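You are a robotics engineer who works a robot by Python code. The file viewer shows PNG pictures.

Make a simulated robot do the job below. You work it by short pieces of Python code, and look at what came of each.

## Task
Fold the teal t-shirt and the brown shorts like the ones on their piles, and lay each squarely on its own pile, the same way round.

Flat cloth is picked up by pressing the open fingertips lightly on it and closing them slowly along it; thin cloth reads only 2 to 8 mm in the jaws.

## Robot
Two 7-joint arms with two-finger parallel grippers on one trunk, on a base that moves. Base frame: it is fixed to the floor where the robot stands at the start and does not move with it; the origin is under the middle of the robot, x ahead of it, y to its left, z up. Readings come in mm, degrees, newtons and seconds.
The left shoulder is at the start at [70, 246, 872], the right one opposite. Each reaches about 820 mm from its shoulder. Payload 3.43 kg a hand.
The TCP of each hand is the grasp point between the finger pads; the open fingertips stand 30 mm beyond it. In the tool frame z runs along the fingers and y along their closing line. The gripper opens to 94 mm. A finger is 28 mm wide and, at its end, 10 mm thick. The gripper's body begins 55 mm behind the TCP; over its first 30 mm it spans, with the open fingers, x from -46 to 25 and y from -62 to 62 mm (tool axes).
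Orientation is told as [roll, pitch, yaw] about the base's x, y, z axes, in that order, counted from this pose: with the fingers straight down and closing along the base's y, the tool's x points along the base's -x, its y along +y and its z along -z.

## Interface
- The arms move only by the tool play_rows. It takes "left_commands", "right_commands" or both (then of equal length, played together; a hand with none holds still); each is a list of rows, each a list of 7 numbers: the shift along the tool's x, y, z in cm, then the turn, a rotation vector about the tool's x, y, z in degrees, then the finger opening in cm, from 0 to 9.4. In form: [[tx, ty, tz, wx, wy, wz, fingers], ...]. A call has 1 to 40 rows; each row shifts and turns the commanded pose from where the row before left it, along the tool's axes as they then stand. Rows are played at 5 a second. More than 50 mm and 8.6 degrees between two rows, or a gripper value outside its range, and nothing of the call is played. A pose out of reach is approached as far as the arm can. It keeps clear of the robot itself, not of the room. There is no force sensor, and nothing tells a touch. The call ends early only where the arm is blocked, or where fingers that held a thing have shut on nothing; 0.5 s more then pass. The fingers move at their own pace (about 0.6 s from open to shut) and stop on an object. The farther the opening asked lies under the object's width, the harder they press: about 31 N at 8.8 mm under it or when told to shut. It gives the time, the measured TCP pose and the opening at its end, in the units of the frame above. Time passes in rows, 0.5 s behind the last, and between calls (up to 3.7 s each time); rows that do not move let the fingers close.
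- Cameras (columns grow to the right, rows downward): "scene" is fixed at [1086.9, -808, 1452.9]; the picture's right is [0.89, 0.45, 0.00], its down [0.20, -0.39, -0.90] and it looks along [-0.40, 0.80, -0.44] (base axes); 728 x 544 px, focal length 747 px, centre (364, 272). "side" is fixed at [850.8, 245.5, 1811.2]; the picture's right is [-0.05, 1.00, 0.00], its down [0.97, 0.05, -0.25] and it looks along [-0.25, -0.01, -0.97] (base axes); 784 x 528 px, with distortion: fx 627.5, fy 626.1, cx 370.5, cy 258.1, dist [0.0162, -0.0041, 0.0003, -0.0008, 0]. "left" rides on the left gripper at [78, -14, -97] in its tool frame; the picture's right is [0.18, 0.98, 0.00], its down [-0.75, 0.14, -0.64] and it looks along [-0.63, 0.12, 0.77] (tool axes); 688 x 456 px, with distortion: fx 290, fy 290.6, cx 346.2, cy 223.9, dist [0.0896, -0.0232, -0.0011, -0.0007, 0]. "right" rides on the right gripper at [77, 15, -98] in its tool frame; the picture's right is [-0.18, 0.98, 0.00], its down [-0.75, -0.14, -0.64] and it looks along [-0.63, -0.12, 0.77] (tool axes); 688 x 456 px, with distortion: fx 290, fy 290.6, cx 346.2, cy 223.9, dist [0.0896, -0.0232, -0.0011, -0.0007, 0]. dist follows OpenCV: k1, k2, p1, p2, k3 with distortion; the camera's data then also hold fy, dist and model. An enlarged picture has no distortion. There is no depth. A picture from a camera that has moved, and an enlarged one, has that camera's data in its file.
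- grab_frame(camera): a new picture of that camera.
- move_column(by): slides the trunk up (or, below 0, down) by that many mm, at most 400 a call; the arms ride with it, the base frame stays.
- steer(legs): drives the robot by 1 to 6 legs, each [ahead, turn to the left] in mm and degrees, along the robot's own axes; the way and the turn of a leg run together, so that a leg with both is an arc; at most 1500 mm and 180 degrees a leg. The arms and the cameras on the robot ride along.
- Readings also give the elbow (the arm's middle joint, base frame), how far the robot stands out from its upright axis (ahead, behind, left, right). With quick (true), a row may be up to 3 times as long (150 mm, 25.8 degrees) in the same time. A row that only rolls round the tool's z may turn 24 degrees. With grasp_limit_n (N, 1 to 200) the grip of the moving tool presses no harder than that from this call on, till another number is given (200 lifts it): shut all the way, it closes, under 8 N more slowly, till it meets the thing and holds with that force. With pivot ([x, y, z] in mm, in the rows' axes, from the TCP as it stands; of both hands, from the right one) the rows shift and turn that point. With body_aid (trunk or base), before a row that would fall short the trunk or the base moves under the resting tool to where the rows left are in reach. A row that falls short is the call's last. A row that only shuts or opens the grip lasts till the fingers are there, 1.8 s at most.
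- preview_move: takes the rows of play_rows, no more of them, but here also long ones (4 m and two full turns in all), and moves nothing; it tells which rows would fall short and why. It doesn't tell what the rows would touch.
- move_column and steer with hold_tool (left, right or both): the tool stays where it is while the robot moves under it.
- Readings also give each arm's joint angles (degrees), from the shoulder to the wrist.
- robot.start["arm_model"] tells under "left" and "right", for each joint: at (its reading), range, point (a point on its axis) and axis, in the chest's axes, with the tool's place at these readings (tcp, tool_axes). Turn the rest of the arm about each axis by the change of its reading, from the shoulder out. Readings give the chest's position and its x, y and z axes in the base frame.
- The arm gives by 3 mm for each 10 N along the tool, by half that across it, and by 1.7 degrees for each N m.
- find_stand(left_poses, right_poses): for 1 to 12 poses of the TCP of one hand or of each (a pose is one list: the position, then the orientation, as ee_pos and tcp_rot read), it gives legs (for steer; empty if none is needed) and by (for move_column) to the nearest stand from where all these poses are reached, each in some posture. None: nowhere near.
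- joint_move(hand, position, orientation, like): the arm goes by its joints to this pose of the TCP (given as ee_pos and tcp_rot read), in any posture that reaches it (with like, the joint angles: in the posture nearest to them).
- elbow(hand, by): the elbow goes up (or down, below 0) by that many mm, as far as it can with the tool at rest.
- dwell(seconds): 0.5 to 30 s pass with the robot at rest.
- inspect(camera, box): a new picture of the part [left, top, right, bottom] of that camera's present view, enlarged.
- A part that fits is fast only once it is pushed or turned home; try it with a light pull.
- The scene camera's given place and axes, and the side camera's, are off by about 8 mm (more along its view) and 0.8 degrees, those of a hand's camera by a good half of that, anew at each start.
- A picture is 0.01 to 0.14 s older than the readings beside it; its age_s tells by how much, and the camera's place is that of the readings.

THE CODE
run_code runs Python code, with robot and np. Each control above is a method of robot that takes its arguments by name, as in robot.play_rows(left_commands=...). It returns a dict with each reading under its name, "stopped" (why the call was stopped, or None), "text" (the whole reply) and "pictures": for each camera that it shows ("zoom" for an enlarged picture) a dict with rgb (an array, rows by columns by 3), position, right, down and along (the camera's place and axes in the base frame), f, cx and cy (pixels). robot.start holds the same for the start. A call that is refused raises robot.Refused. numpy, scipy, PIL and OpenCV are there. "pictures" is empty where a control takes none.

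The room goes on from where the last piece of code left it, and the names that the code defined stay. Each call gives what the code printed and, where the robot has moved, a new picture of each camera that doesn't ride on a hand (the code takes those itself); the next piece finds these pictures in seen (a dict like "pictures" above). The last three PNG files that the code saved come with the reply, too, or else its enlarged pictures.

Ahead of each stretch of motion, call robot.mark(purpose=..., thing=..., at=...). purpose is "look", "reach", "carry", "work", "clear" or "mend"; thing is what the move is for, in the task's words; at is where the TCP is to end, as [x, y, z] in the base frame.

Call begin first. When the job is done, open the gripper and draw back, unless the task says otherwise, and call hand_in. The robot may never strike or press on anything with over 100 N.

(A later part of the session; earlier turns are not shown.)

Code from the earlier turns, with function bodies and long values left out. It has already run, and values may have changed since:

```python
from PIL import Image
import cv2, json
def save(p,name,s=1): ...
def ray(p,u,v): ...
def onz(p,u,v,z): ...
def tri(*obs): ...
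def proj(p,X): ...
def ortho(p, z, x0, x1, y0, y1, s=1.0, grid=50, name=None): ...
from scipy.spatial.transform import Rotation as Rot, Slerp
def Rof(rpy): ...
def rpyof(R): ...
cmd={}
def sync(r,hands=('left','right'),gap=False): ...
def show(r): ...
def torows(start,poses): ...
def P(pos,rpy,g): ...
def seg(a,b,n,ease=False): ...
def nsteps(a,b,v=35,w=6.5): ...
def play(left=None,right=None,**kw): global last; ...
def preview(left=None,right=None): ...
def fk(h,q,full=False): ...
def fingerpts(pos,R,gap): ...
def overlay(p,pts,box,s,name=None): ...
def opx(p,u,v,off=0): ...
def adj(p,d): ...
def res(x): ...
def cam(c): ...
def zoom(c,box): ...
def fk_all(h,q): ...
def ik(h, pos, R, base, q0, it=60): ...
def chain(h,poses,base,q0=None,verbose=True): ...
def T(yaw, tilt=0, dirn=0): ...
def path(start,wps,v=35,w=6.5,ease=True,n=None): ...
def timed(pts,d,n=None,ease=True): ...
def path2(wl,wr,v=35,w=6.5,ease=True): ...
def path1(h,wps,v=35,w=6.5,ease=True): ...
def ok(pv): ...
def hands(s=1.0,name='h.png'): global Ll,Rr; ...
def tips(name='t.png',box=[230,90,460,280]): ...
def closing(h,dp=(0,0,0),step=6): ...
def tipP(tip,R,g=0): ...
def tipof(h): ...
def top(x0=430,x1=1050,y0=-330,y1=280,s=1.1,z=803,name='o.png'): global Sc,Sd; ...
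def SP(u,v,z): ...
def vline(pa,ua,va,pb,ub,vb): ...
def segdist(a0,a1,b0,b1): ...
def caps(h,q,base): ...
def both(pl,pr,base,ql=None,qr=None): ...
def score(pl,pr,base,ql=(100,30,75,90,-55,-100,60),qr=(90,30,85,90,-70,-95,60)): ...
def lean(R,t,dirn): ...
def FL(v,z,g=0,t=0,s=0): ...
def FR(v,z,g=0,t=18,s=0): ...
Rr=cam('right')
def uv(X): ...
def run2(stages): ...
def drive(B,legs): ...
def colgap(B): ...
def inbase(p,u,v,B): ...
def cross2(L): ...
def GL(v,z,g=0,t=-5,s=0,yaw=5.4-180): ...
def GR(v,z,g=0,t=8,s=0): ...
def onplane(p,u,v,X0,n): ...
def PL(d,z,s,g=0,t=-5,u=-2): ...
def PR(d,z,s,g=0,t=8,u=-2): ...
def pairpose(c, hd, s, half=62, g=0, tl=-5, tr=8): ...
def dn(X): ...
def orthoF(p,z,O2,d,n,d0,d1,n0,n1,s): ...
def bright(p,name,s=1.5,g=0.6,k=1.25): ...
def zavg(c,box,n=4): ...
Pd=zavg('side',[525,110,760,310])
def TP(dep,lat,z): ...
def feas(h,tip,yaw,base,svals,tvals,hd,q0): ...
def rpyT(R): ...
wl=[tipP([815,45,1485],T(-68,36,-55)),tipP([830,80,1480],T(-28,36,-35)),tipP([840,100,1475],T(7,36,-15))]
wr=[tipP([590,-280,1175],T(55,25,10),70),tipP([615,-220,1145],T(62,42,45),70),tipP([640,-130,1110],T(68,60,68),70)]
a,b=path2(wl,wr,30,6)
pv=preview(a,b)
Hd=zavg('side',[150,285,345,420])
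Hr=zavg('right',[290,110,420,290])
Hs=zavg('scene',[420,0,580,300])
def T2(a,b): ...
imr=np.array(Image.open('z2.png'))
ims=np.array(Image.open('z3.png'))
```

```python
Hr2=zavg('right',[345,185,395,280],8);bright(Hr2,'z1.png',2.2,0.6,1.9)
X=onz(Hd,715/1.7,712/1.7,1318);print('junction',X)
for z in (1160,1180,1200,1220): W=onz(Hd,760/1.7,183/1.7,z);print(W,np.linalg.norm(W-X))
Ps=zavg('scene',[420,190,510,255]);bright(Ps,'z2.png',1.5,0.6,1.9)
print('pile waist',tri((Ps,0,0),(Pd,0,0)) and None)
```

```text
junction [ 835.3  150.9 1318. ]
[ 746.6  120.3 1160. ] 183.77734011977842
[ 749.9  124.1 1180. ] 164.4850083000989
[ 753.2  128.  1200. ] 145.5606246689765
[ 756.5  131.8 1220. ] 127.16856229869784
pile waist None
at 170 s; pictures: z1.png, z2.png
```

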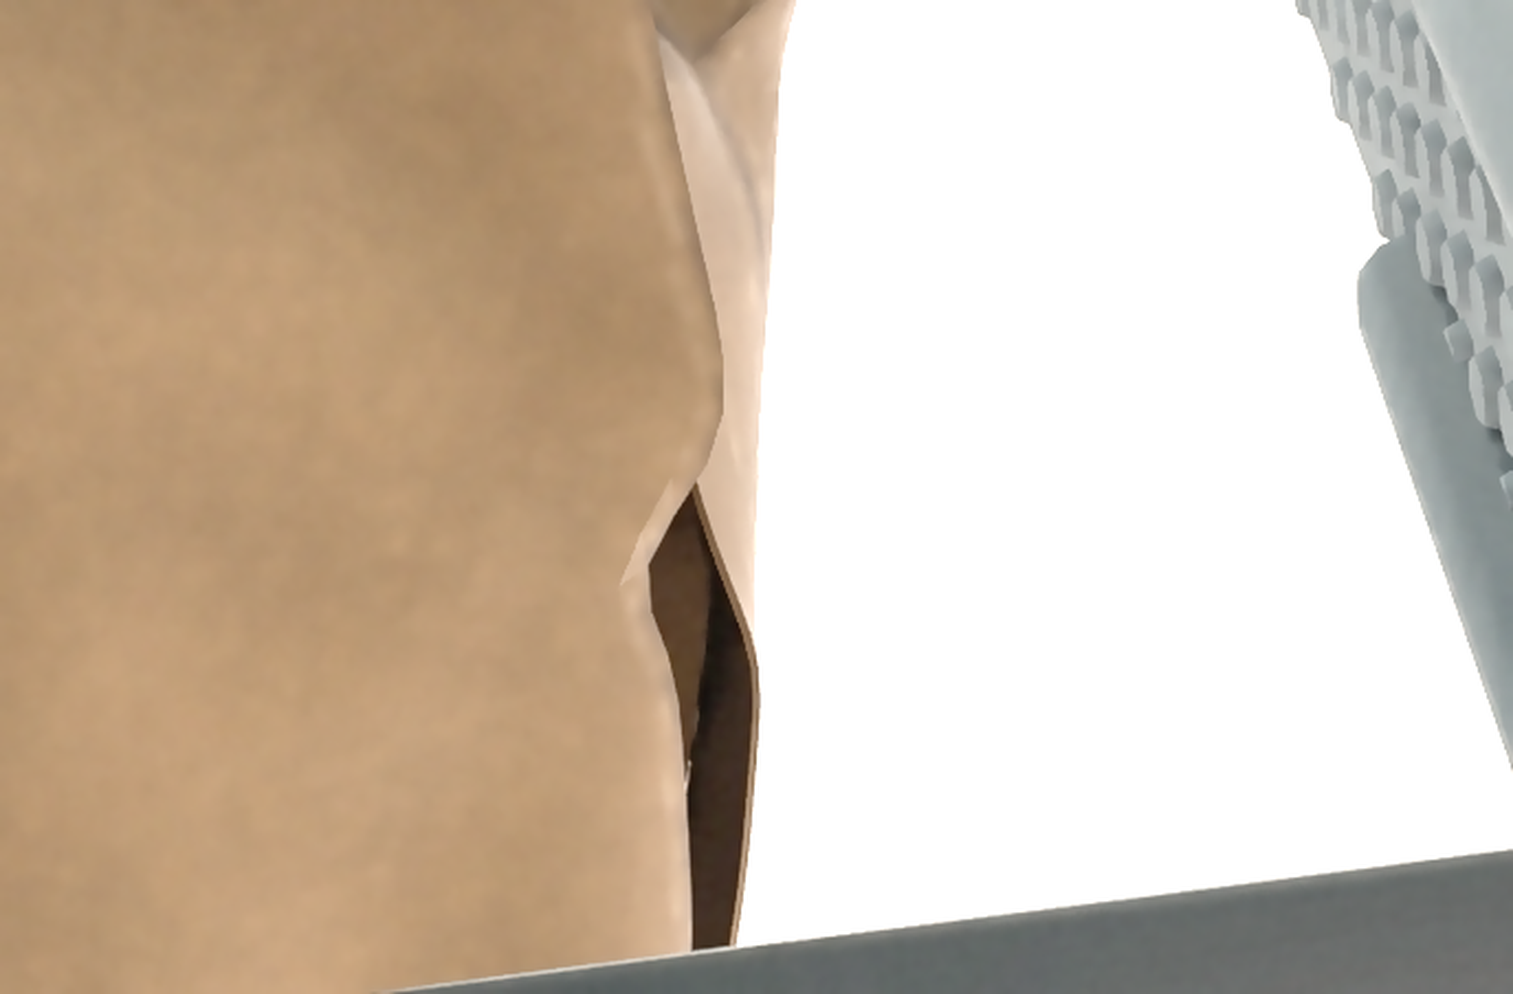

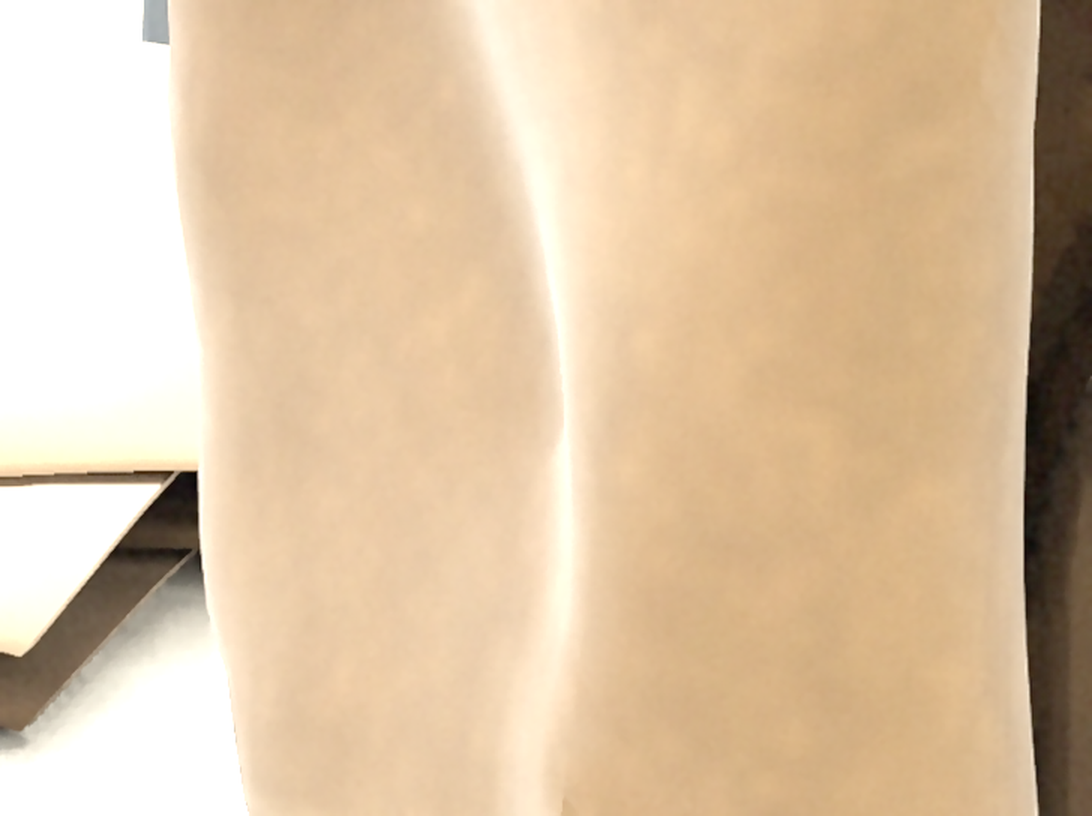

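```python
K,e=tri((Hd,760/1.7,183/1.7),(Hr2,757/2.2,660/2.2));print(K,e)
Dk,e=tri((Hd,1005/1.7,275/1.7),(Hr2,768/2.2,255/2.2));print(Dk,e)
dl=np.array([60,-40,-15.]);G=0.35*K+0.65*Dk+dl;rd=(Dk-K)/np.linalg.norm(Dk-K);print(G,rd)
def frame(z,xh):
    z=np.array(z,float)/np.linalg.norm(z);x=np.array(xh)-z*(z@xh);x/=np.linalg.norm(x);return np.stack([x,np.cross(z,x),z],1)
az=np.radians(12);pt=np.radians(22)
Rg=frame([np.cos(az)*np.cos(pt),np.sin(az)*np.cos(pt),-np.sin(pt)],np.array([rd[0],rd[1]*0.7,rd[2]]))
print(rpyof(Rg))
pre=G-85*Rg[:,2]
Rm=Slerp([0,1],Rot.from_matrix([cmd['right'][1],Rg]))(0.6).as_matrix()
a,b=path2([tipP(tipof('left')+dl*0.6,cmd['left'][1]),tipP(tipof('left')+dl,T(7,39,-15))],[tipP([690,-10,1170],Rm,64),tipP(pre,Rg,60)],22,5)
pv=preview(a,b);print(len(a))
if ok(pv):
    robot.mark(purpose='reach',thing='brown shorts',at=G.tolist())
    play(a,b);hands();bright(Rr,'r.png',1.7,0.8,1.6)
```

```text
[ 756.7  132.5 1223. ] [0.3, 0.3]
[ 759.3  161.9 1167.9] [1.4, 1.4]
[ 818.4  111.6 1172.2] [ 0.   0.5 -0.9]
[ 42.9 -59.3 -35.2]
right hand would fall short: row 10 (row 10: joint 4 at its end (1 is at the shoulder); short by 19.0 mm and 5.0 degrees; another posture of the arm reaches the last pose; with body_aid the robot looks for a place from which the rows are in reach)
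17
at 170 s; pictures: scene, side
```

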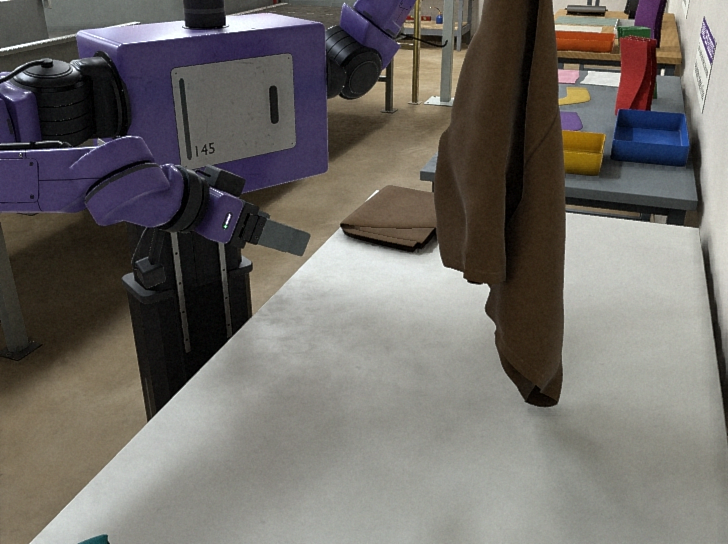

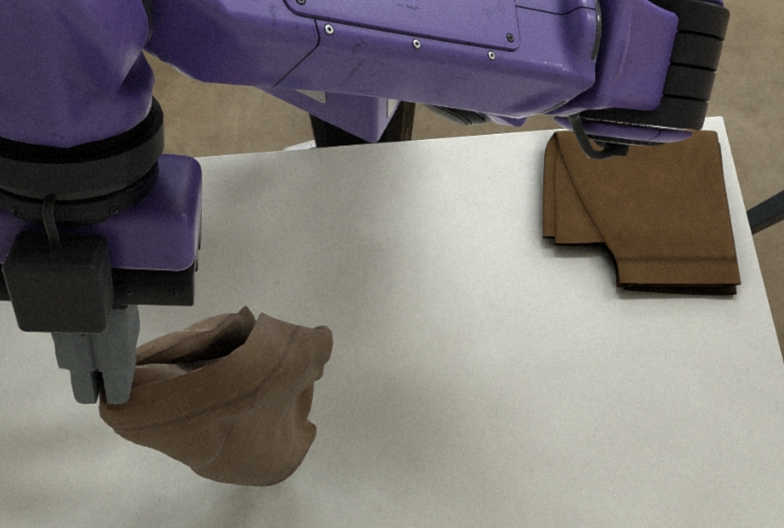

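```python
a,b=path2([tipP(tipof('left')+dl*0.6,cmd['left'][1]),tipP(tipof('left')+dl,T(7,39,-15))],[tipP([735,-10,1170],Rm,64),tipP(pre,Rg,60)],20,4.5)
pv=preview(a,b);print(len(a))
if ok(pv):
    robot.mark(purpose='reach',thing='brown shorts',at=G.tolist())
    play(a,b);hands();bright(Rr,'r.png',1.7,0.8,1.6)
```

```text
every row is in reach
19
t 174.5 stopped None base [314.1, 134.7, -25.2] chest [316.5, 132.4, 1223.7]
  left [881.3, 64.4, 1483.6] [-16.8, -35.6, 12.4] gap 4.0 q [150.0, 26.7, 72.2, 69.7, -36.1, -114.9, 107.8] el [658.0, 360.0, 1454.0]
  right [714.1, 89.2, 1215.3] [43.0, -59.2, -35.3] gap 61.6 q [98.4, 14.7, 97.1, 129.2, -116.4, -95.2, 134.5] el [512.0, -282.0, 1269.0]
  err {'left': array([-0.5, -0.5,  0.3]), 'right': array([-0. , -0.3,  0.1])}
at 175 s; pictures: scene, side, h.png, r.png
```

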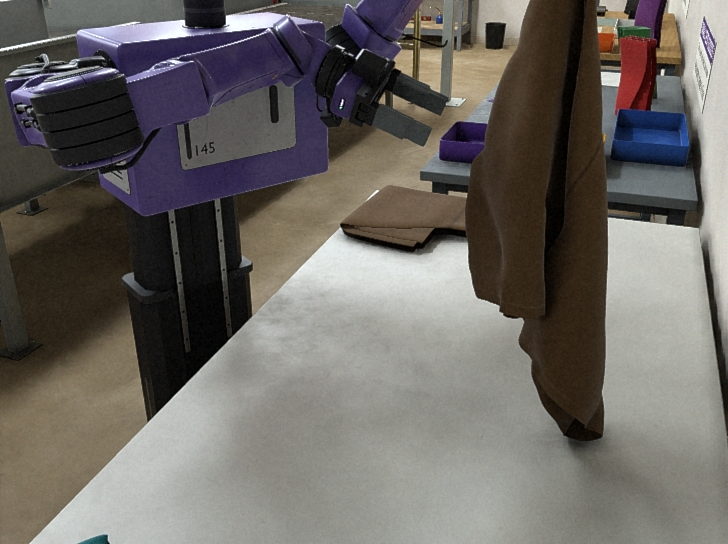

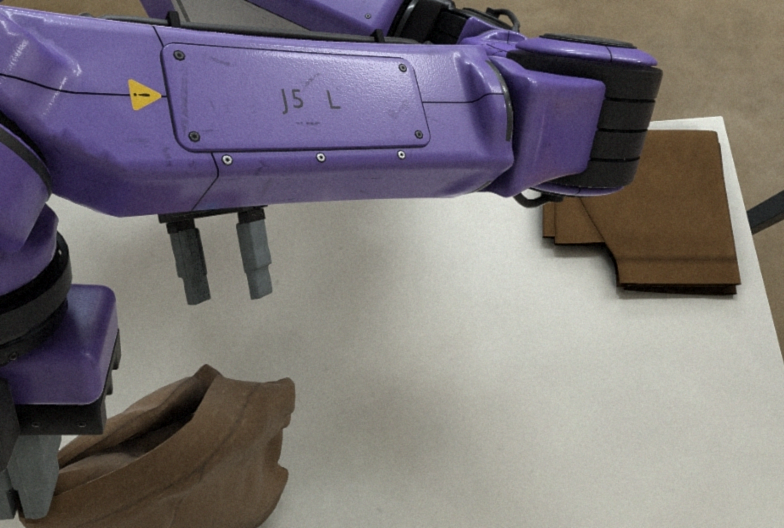

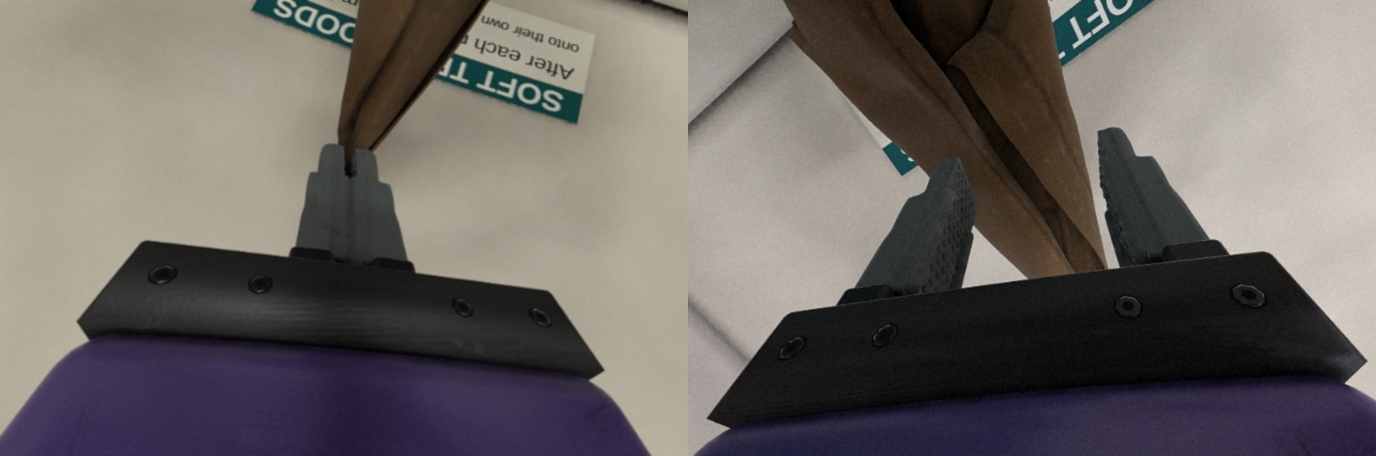

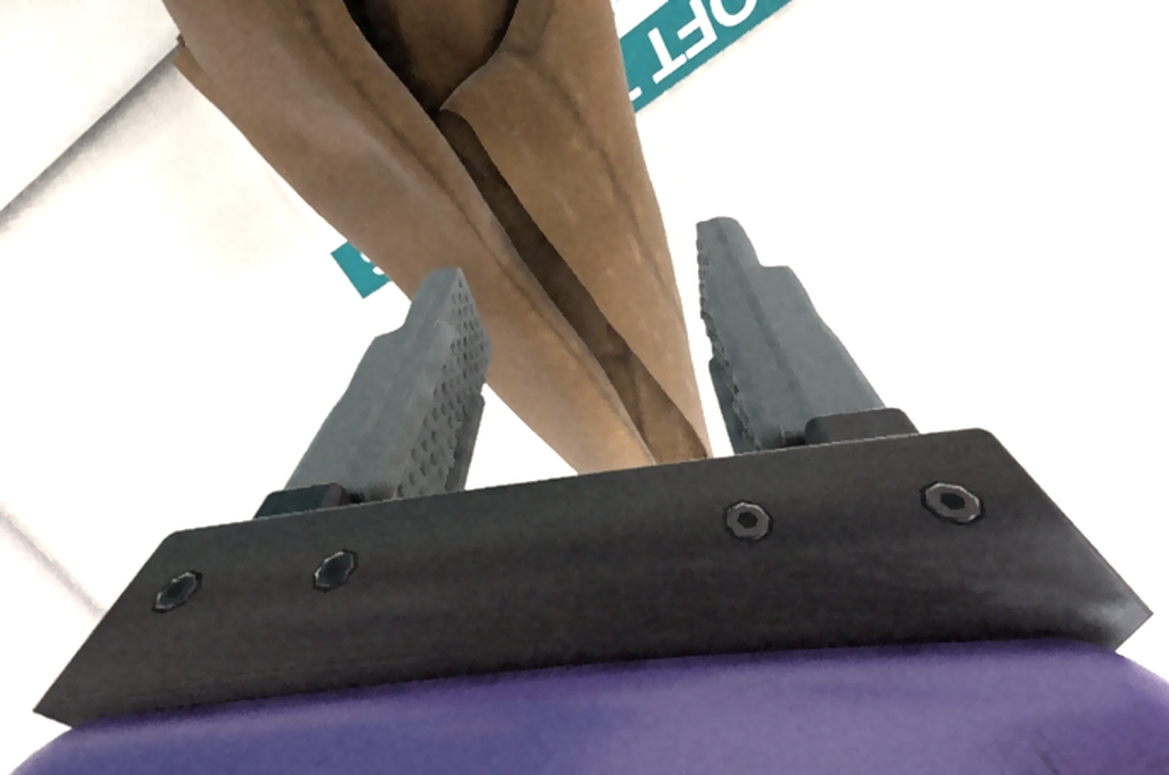

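```python
Hr=zavg('right',[200,0,440,200],3);bright(Hr,'z1.png',2.0,0.75,1.8)
Hd=zavg('side',[110,340,310,480],3);bright(Hd,'z2.png',1.6,0.8,1.8)
Hs=zavg('scene',[440,80,560,240],2);bright(Hs,'z3.png',1.6,0.8,2.0)
```

```text
at 176 s; pictures: z1.png, z2.png, z3.png
```

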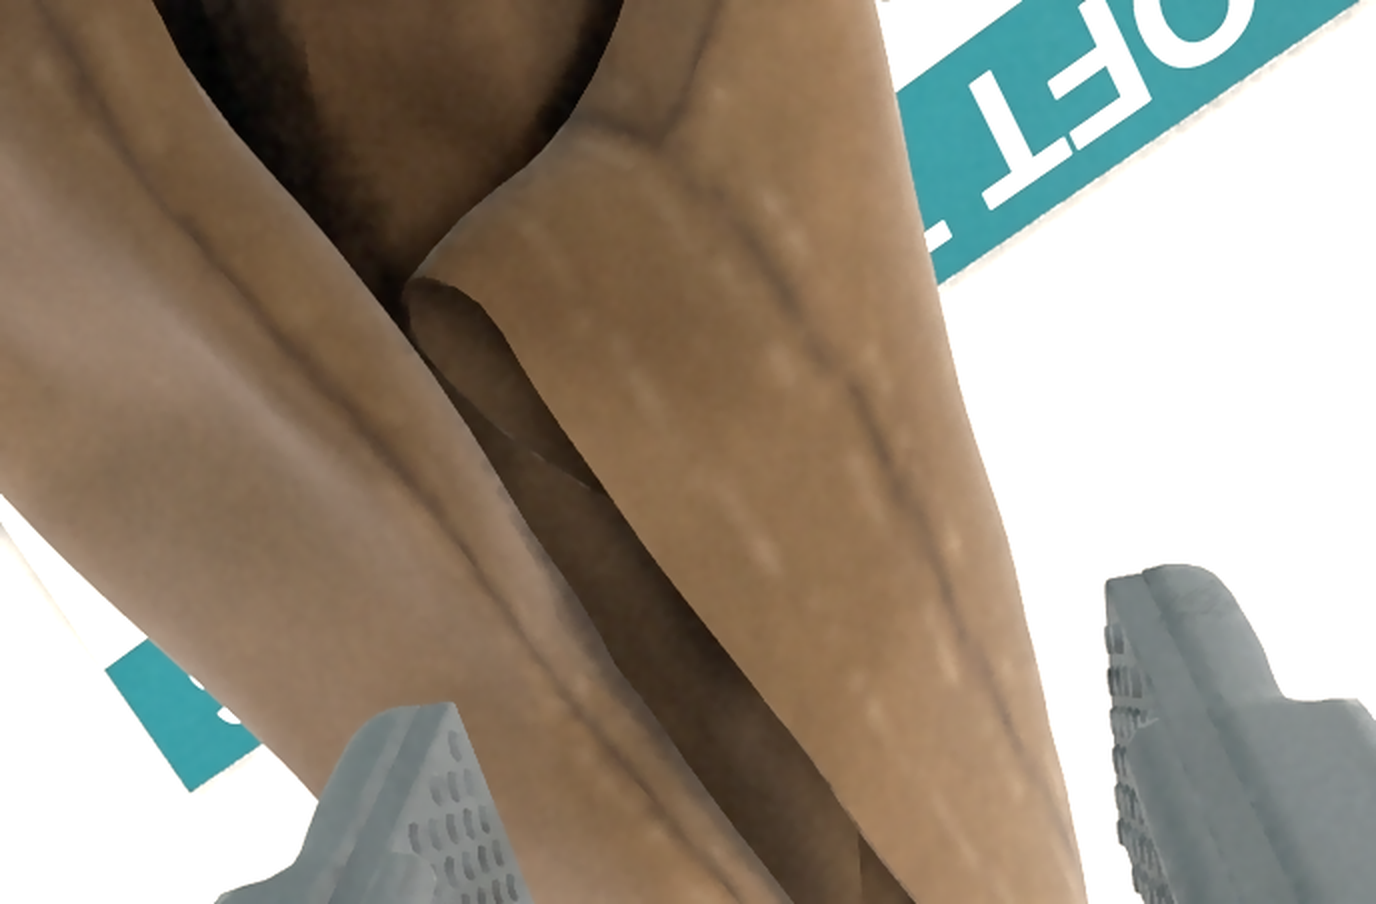

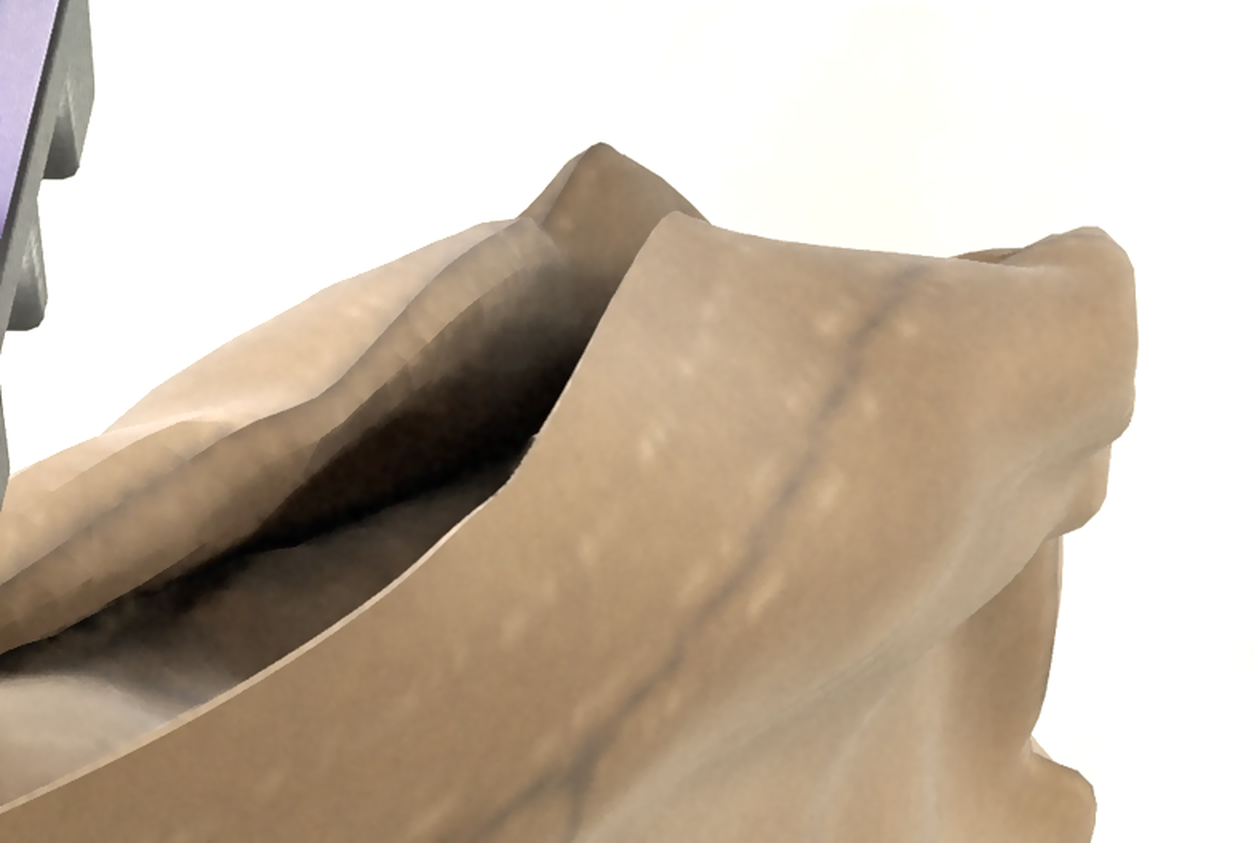

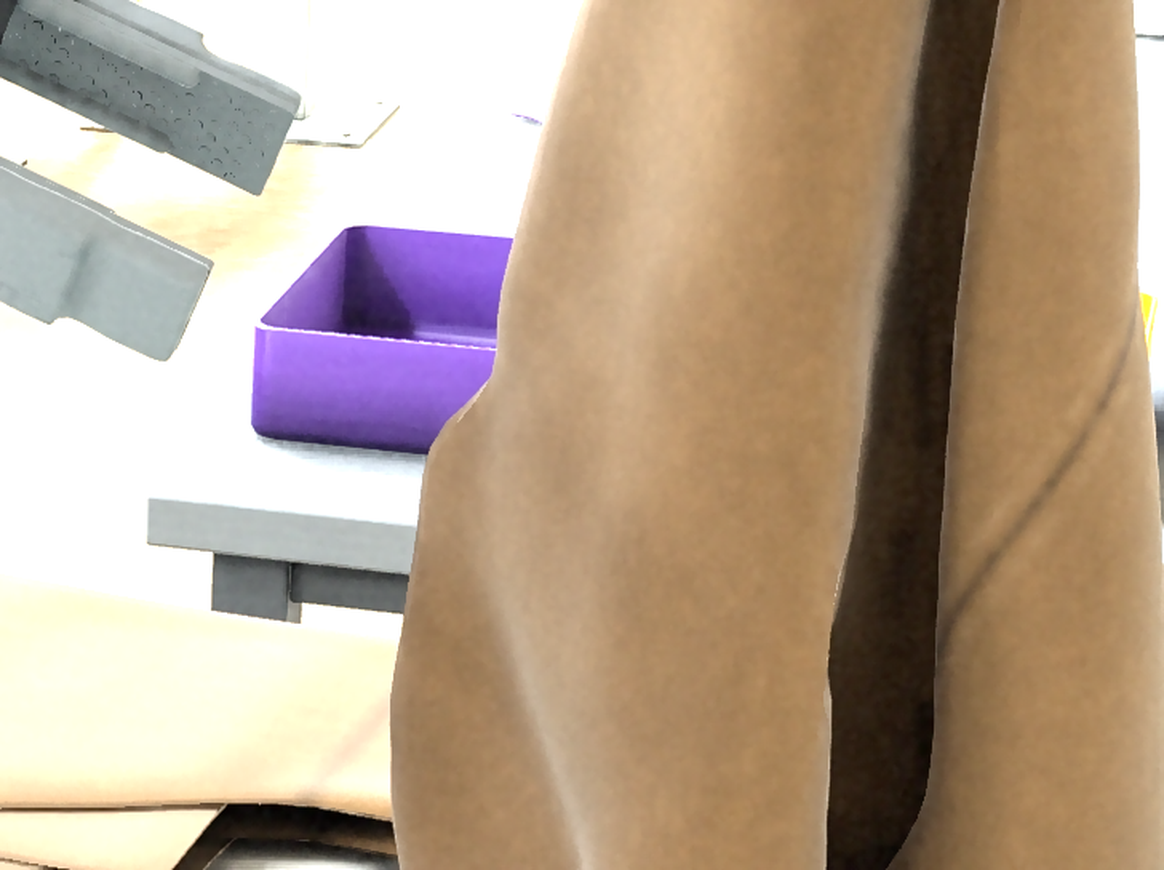

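```python
def edge_on(pA,uA,vA,pB,poly):
    # the point on ray A whose picture in B lies on the polyline
    o,d=ray(pA,uA,vA);ts=np.arange(30,1200,0.5);q=proj(pB,o+ts[:,None]*d)
    poly=np.array(poly,float);pp=np.vstack([np.linspace(a_,b_,60) for a_,b_ in zip(poly,poly[1:])])
    dd=np.linalg.norm(q[:,None]-pp[None],axis=2).min(1);i=dd.argmin();return o+ts[i]*d,round(dd[i],1)
wpoly=np.array([(485,305),(530,375),(610,497),(700,620),(830,785),(915,903)])/2
for u,v in ((672,212),(600,305),(540,432)): print('waist',edge_on(Hd,u/1.6,v/1.6,Hr,wpoly))
lpoly=np.array([(155,0),(210,100),(330,245),(420,350),(520,520),(620,670),(790,900)])/2
for u,v in ((525,217),(555,255)): print('leg',edge_on(Hd,u/1.6,v/1.6,Hr,lpoly))
Hr2m=dict(Hr2);Hr2m['position']=Hr2['position']+dl
print('junction',tri((Hr2m,695/2.2,62/2.2),(Hr,330,72.5)))
Kn=edge_on(Hd,672/1.6,212/1.6,Hr,wpoly)[0]
az=np.radians(40);pt=np.radians(4)
Rg=frame([np.cos(az)*np.cos(pt),np.sin(az)*np.cos(pt),-np.sin(pt)],np.array([0,0,-1.]))
E=Kn+[3,-6,-28];left_=np.array([-np.sin(az),np.cos(az),0])
pre=E+16*left_-45*Rg[:,2];print(Kn,pre)
b=path1('right',[tipP(pre,Rg,40)],16,5)
pv=preview(None,b)
if ok(pv):
    play(None,b);Hq=zavg('right',[220,20,460,220],3);bright(Hq,'z3.png',2.0,0.75,1.8)
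```

```text
waist (array([ 816.2,   92.3, 1204.5]), np.float64(0.4))
waist (array([ 832.5,   91.3, 1237.5]), np.float64(10.7))
waist (array([ 851.3,   85.9, 1242.7]), np.float64(22.7))
leg (array([ 819.2,   74.6, 1224.1]), np.float64(10.2))
leg (array([ 824. ,   75.8, 1209.5]), np.float64(0.2))
junction (array([ 821.9,  117.4, 1120.3]), [2.1, 2.1])
[ 816.2   92.3 1204.5] [ 774.5   69.7 1179.7]
every row is in reach
t 178.4 stopped None base [314.1, 134.7, -25.2] chest [316.5, 132.6, 1224.2]
  left [881.3, 64.7, 1483.5] [-16.9, -35.5, 12.4] gap 4.0 q [150.0, 26.8, 72.2, 69.9, -36.2, -114.8, 107.9] el [659.0, 360.0, 1455.0]
  right [751.1, 50.5, 1181.5] [0.5, -85.9, 39.6] gap 41.4 q [78.8, 36.6, 94.7, 126.6, -163.2, -29.2, 79.7] el [434.0, -359.0, 1178.0]
  err {'right': array([-0.5,  0.1, -0.2])}
at 178 s; pictures: scene, side, z3.png
```

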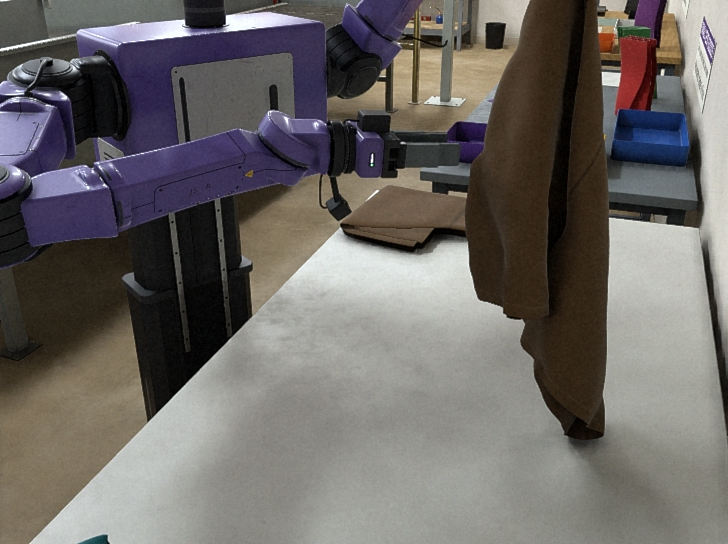

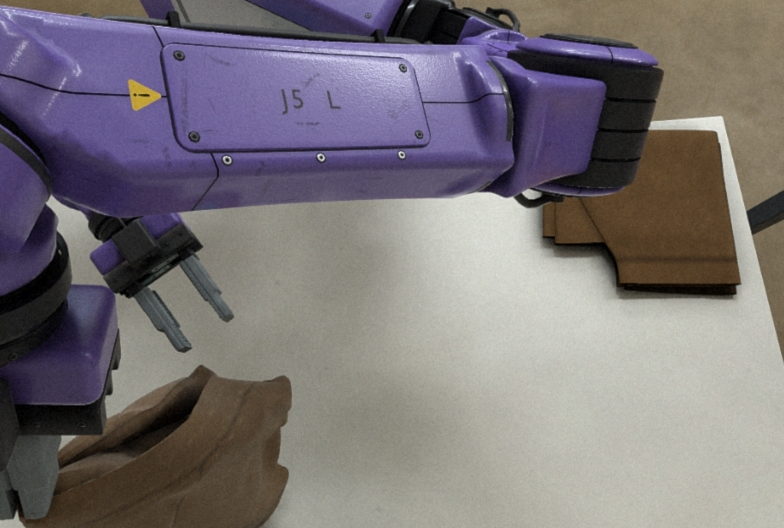

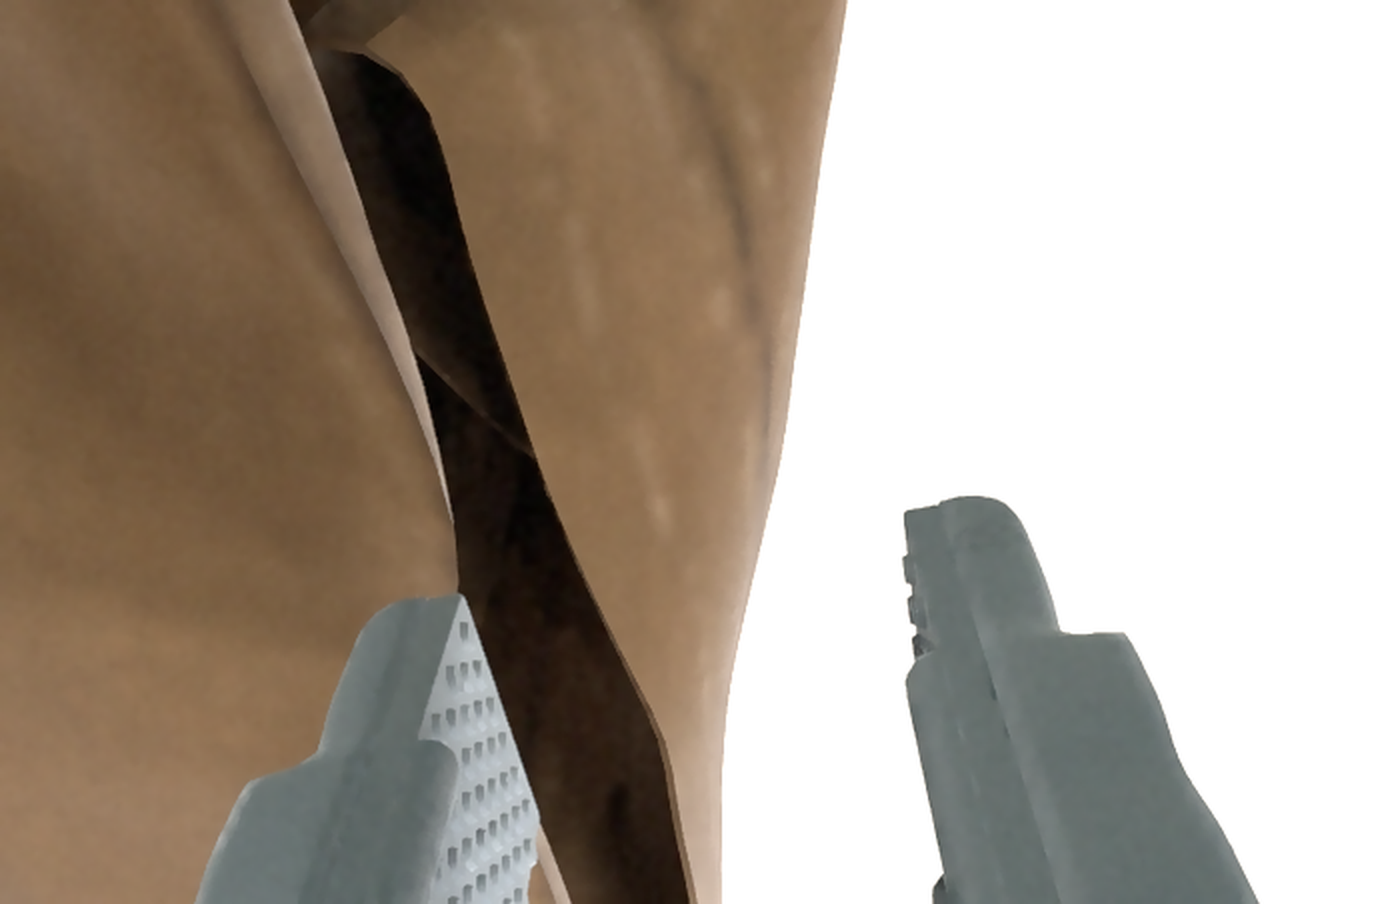

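```python
tp=tipof('right');Rt=cmd['right'][1]
def tl(X): return Rt.T@(X-tp)
X,e=tri((Hr,485/2,305/2),(Hq,430/2,112/2));print('seam corner',X,e,tl(X))
X,e=tri((Hr,770/2,560/2),(Hq,662/2,520/2));print('stitch',X,e,tl(X))
for u,v in ((455,210),(495,340),(550,495),(610,620),(660,730)):
    X,e=edge_on(Hq,u/2,v/2,Hr,wpoly);print('waist',X,e,tl(X))
for u,v in ((320,80),(360,200),(410,340),(445,480),(457,580)):
    X,e=edge_on(Hq,u/2,v/2,Hr,lpoly);print('leg',X,e,tl(X))
X,e=edge_on(Hq,480/2,410/2,Hr,np.array([(410,320),(460,390),(540,455),(605,492)])/2);print('inner',X,e,tl(X))
```

```text
seam corner [ 825.3   83.  1123.1] [1.4, 1.4] [ 53.1 -22.4  51.3]
stitch [ 824.1  101.2 1177. ] [1.8, 1.8] [-1.4 -7.7 58.3]
waist [ 829.    83.9 1134.7] 0.3 [ 41.3 -24.1  53.9]
waist [ 829.4   84.8 1149.9] 0.1 [ 26.1 -23.7  53.7]
waist [ 829.5   86.8 1170.7] 0.6 [  5.2 -22.3  53.6]
waist [ 827.    89.6 1189.8] 0.4 [-13.8 -18.4  52.1]
waist [ 825.1   92.3 1208.5] 0.3 [-32.5 -15.2  51.1]
leg [ 826.6   70.9 1118.9] 0.3 [ 57.8 -32.6  44.9]
leg [ 826.3   71.1 1130.6] 0.5 [ 46.1 -32.2  43.9]
leg [ 825.1   71.4 1145.7] 0.7 [ 31.1 -31.2  42.1]
leg [ 827.6   71.5 1163. ] 0.3 [ 13.7 -32.7  42.9]
leg [ 833.1   71.4 1177.4] 0.6 [ -1.  -36.3  46. ]
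inner [ 831.3   81.  1157.6] 20.0 [ 18.5 -27.8  52.2]
at 178 s; pictures: none, as the robot has not moved
```

```python
def TT(x,y,z,g): return tipP(tp+Rt@np.array([x,y,z],float),Rt,g)
b=path1('right',[TT(-14,1,28,54),TT(-12,1,62,54),TT(10,-1,73,54),TT(31,-3,82,54)],10)
pv=preview(None,b)
if ok(pv):
    play(None,b);Hq=zavg('right',[200,20,500,280],2);bright(Hq,'z1.png',1.8,0.75,1.8);bright(zoom('side',[110,330,310,470]),'z2.png',1.3,0.8,1.8)
```

```text
every row is in reach
t 181.8 stopped None base [314.1, 134.7, -25.2] chest [316.5, 132.5, 1223.0]
  left [881.3, 64.6, 1483.6] [-16.8, -35.5, 12.4] gap 4.0 q [150.0, 26.7, 72.3, 69.5, -36.1, -115.0, 107.8] el [658.0, 359.0, 1454.0]
  right [814.0, 98.8, 1145.5] [1.2, -85.9, 39.1] gap 52.6 q [59.7, 18.7, 107.1, 109.3, -152.4, -29.5, 50.2] el [472.0, -286.0, 1088.0]
  err {'right': array([-0.5, -0.5,  0.4])}
at 182 s; pictures: scene, side, z1.png, z2.png
```

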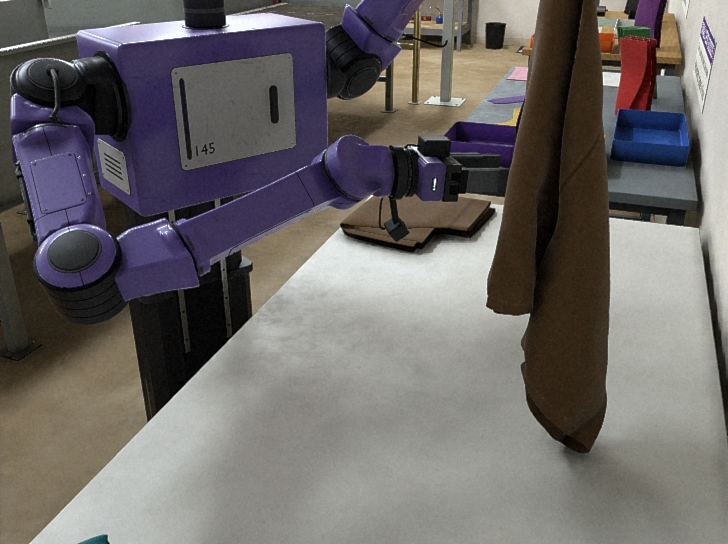

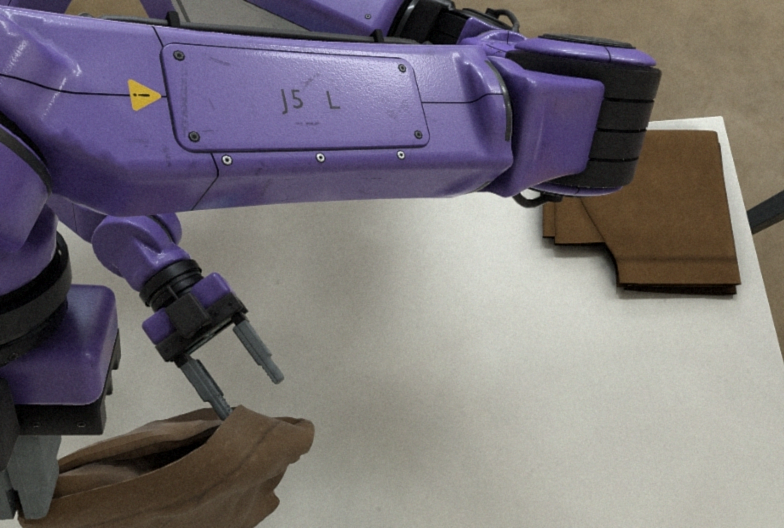

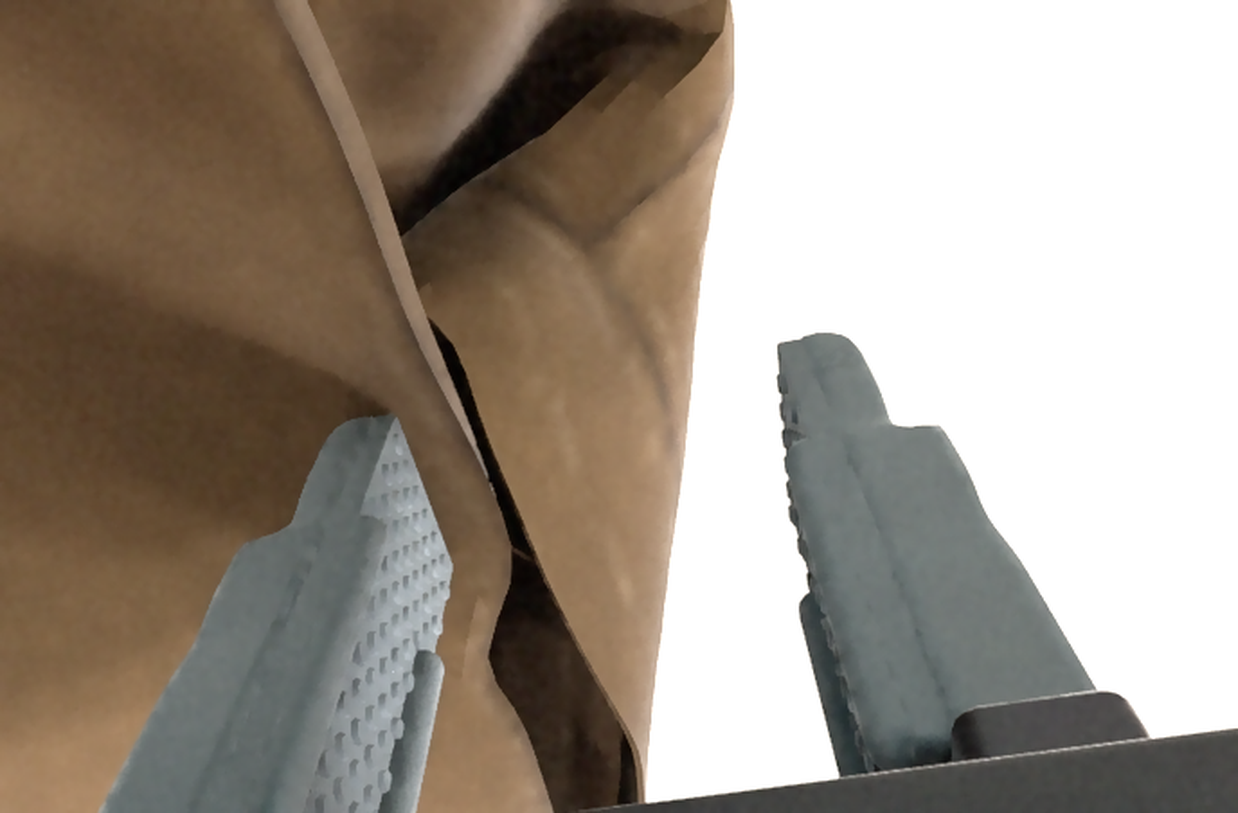

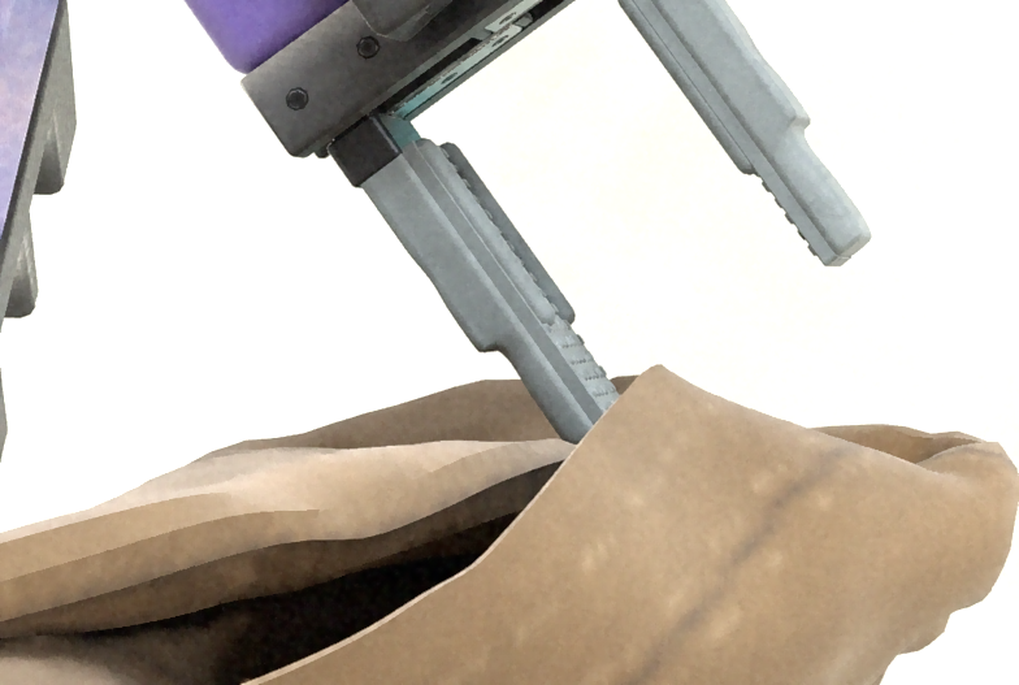

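```python
Ed=np.array([828,99,1106.])
az=np.radians(3);pt=np.radians(44)
f_=np.array([np.cos(az)*np.cos(pt),np.sin(az)*np.cos(pt),np.sin(pt)])
B=(316.5,132.5,-25.2,1223)
for sg in (-1,1):
    Rs=frame(f_,np.array([0,sg,0.]));c_=np.cross(f_,[0,1,0]);c_*=np.sign(c_[2]);c_/=np.linalg.norm(c_)
    ctr=Ed+25*f_+10*c_
    Rm=Slerp([0,1],Rot.from_matrix([cmd['right'][1],Rs]))(0.3).as_matrix()
    tr=path1('right',[tipP(tipof('right')-50*cmd['right'][1][:,2],cmd['right'][1],54),tipP([775,75,1120],Rm,54),tipP(ctr-68*f_,Rs,54)],22,7)
    print(sg,len(tr),rpyof(Rs));preview(None,tr)
    Rsp=T(7 if sg>0 else 187,65,7)
    q,_=chain('right',tr,B,verbose=False);print(q.round())
    chain('right',seg(tr[-1],tipP(TP(170,-100,1330),lean(Rsp,-20,-83)),4),B,q)
```

```text
-1 23 [-134.     1.5   91.6]
right hand would fall short: row 10, 11, 12, 13, 14, 15, 16, 17, 18, 19, 20, 21, 22, 23 (row 10: the arm would meet the robot's body; short by 3.0 mm and 3.0 degrees; another posture of the arm reaches the last pose; with body_aid the robot looks for a place from which the rows are in reach)
[   8.   -7.  123.   83. -164.   57. -148.]
right [ 716.9   50.9 1132.3] err 0.0 [  -8.    3.  133.  121. -149.    8. -155.] elbow [ 259. -105.  933.]
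right [ 665.2    5.5 1202.2] err 18.7 [ -20.  -12.  142.  144. -142.  -44. -157.] elbow [240. -21. 952.]
right [ 613.6  -39.8 1272.1] err 71.1 [  31.  -23.  147.  144. -124. -139.  -90.] elbow [ 471.  -71. 1014.]
right [ 561.9  -85.2 1341.9] err 104.5 [  45.  -23.  147.  144. -112. -164.  -80.] elbow [ 512.  -90. 1057.]
1 19 [134.   -1.5 -88.4]
every row is in reach
[   8.   -7.  123.   83. -164.   57.   32.]
right [ 716.9   50.9 1132.3] err 0.0 [  -8.    3.  133.  121. -149.    8.   25.] elbow [ 259. -105.  933.]
right [ 665.2    5.5 1202.2] err 18.8 [ -20.  -12.  142.  144. -142.  -44.   23.] elbow [241. -21. 952.]
right [ 613.6  -39.8 1272.1] err 71.1 [  31.  -23.  147.  144. -124. -139.   90.] elbow [ 471.  -71. 1014.]
right [ 561.9  -85.2 1341.9] err 104.5 [  45.  -23.  147.  144. -112. -164.  100.] elbow [ 512.  -90. 1057.]
at 182 s; pictures: scene, side
```

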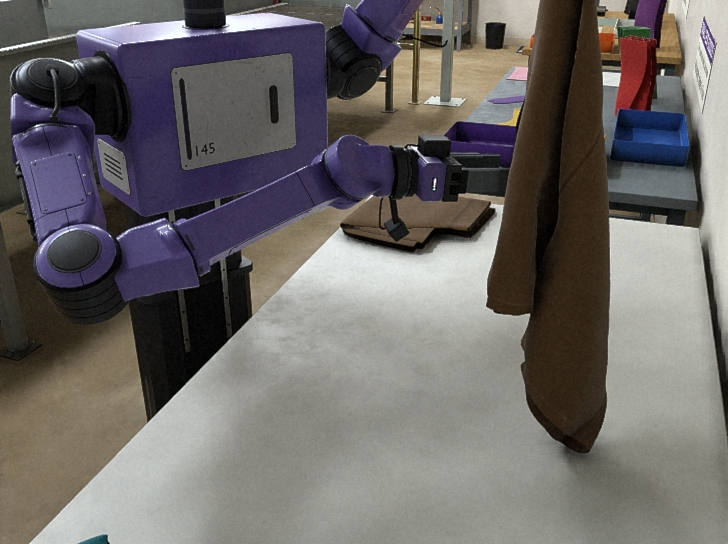

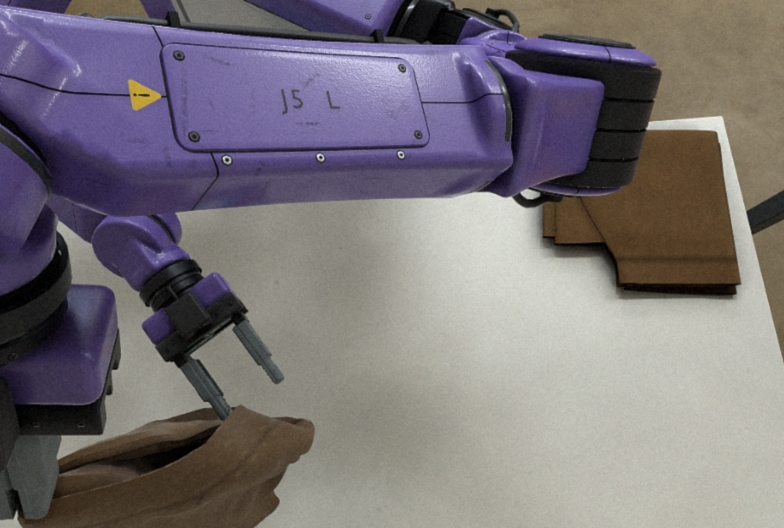

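```python
robot.mark(purpose='mend',thing='brown shorts',at=(ctr-30*f_).tolist())
play(None,tr)
r=robot.dwell(seconds=2)
Hq=zavg('right',[180,20,520,300],2);bright(Hq,'z1.png',1.9,0.75,1.8);Hd=zavg('side',[110,330,310,480],2);bright(Hd,'z2.png',1.3,0.8,1.8)
```

```text
t 186.1 stopped None base [314.1, 134.7, -25.2] chest [316.6, 132.9, 1222.9]
  left [881.8, 65.0, 1483.4] [-16.9, -35.5, 12.4] gap 4.0 q [150.0, 26.6, 72.2, 69.5, -36.1, -115.0, 107.7] el [658.0, 359.0, 1454.0]
  right [768.1, 96.7, 1063.1] [133.9, -1.5, -88.3] gap 52.6 q [21.0, -0.1, 108.5, 83.6, -143.5, 67.3, 16.5] el [389.0, -142.0, 956.0]
  err {'right': array([-0.5,  0.4,  0.6])}
at 189 s; pictures: scene, side, z1.png, z2.png
```

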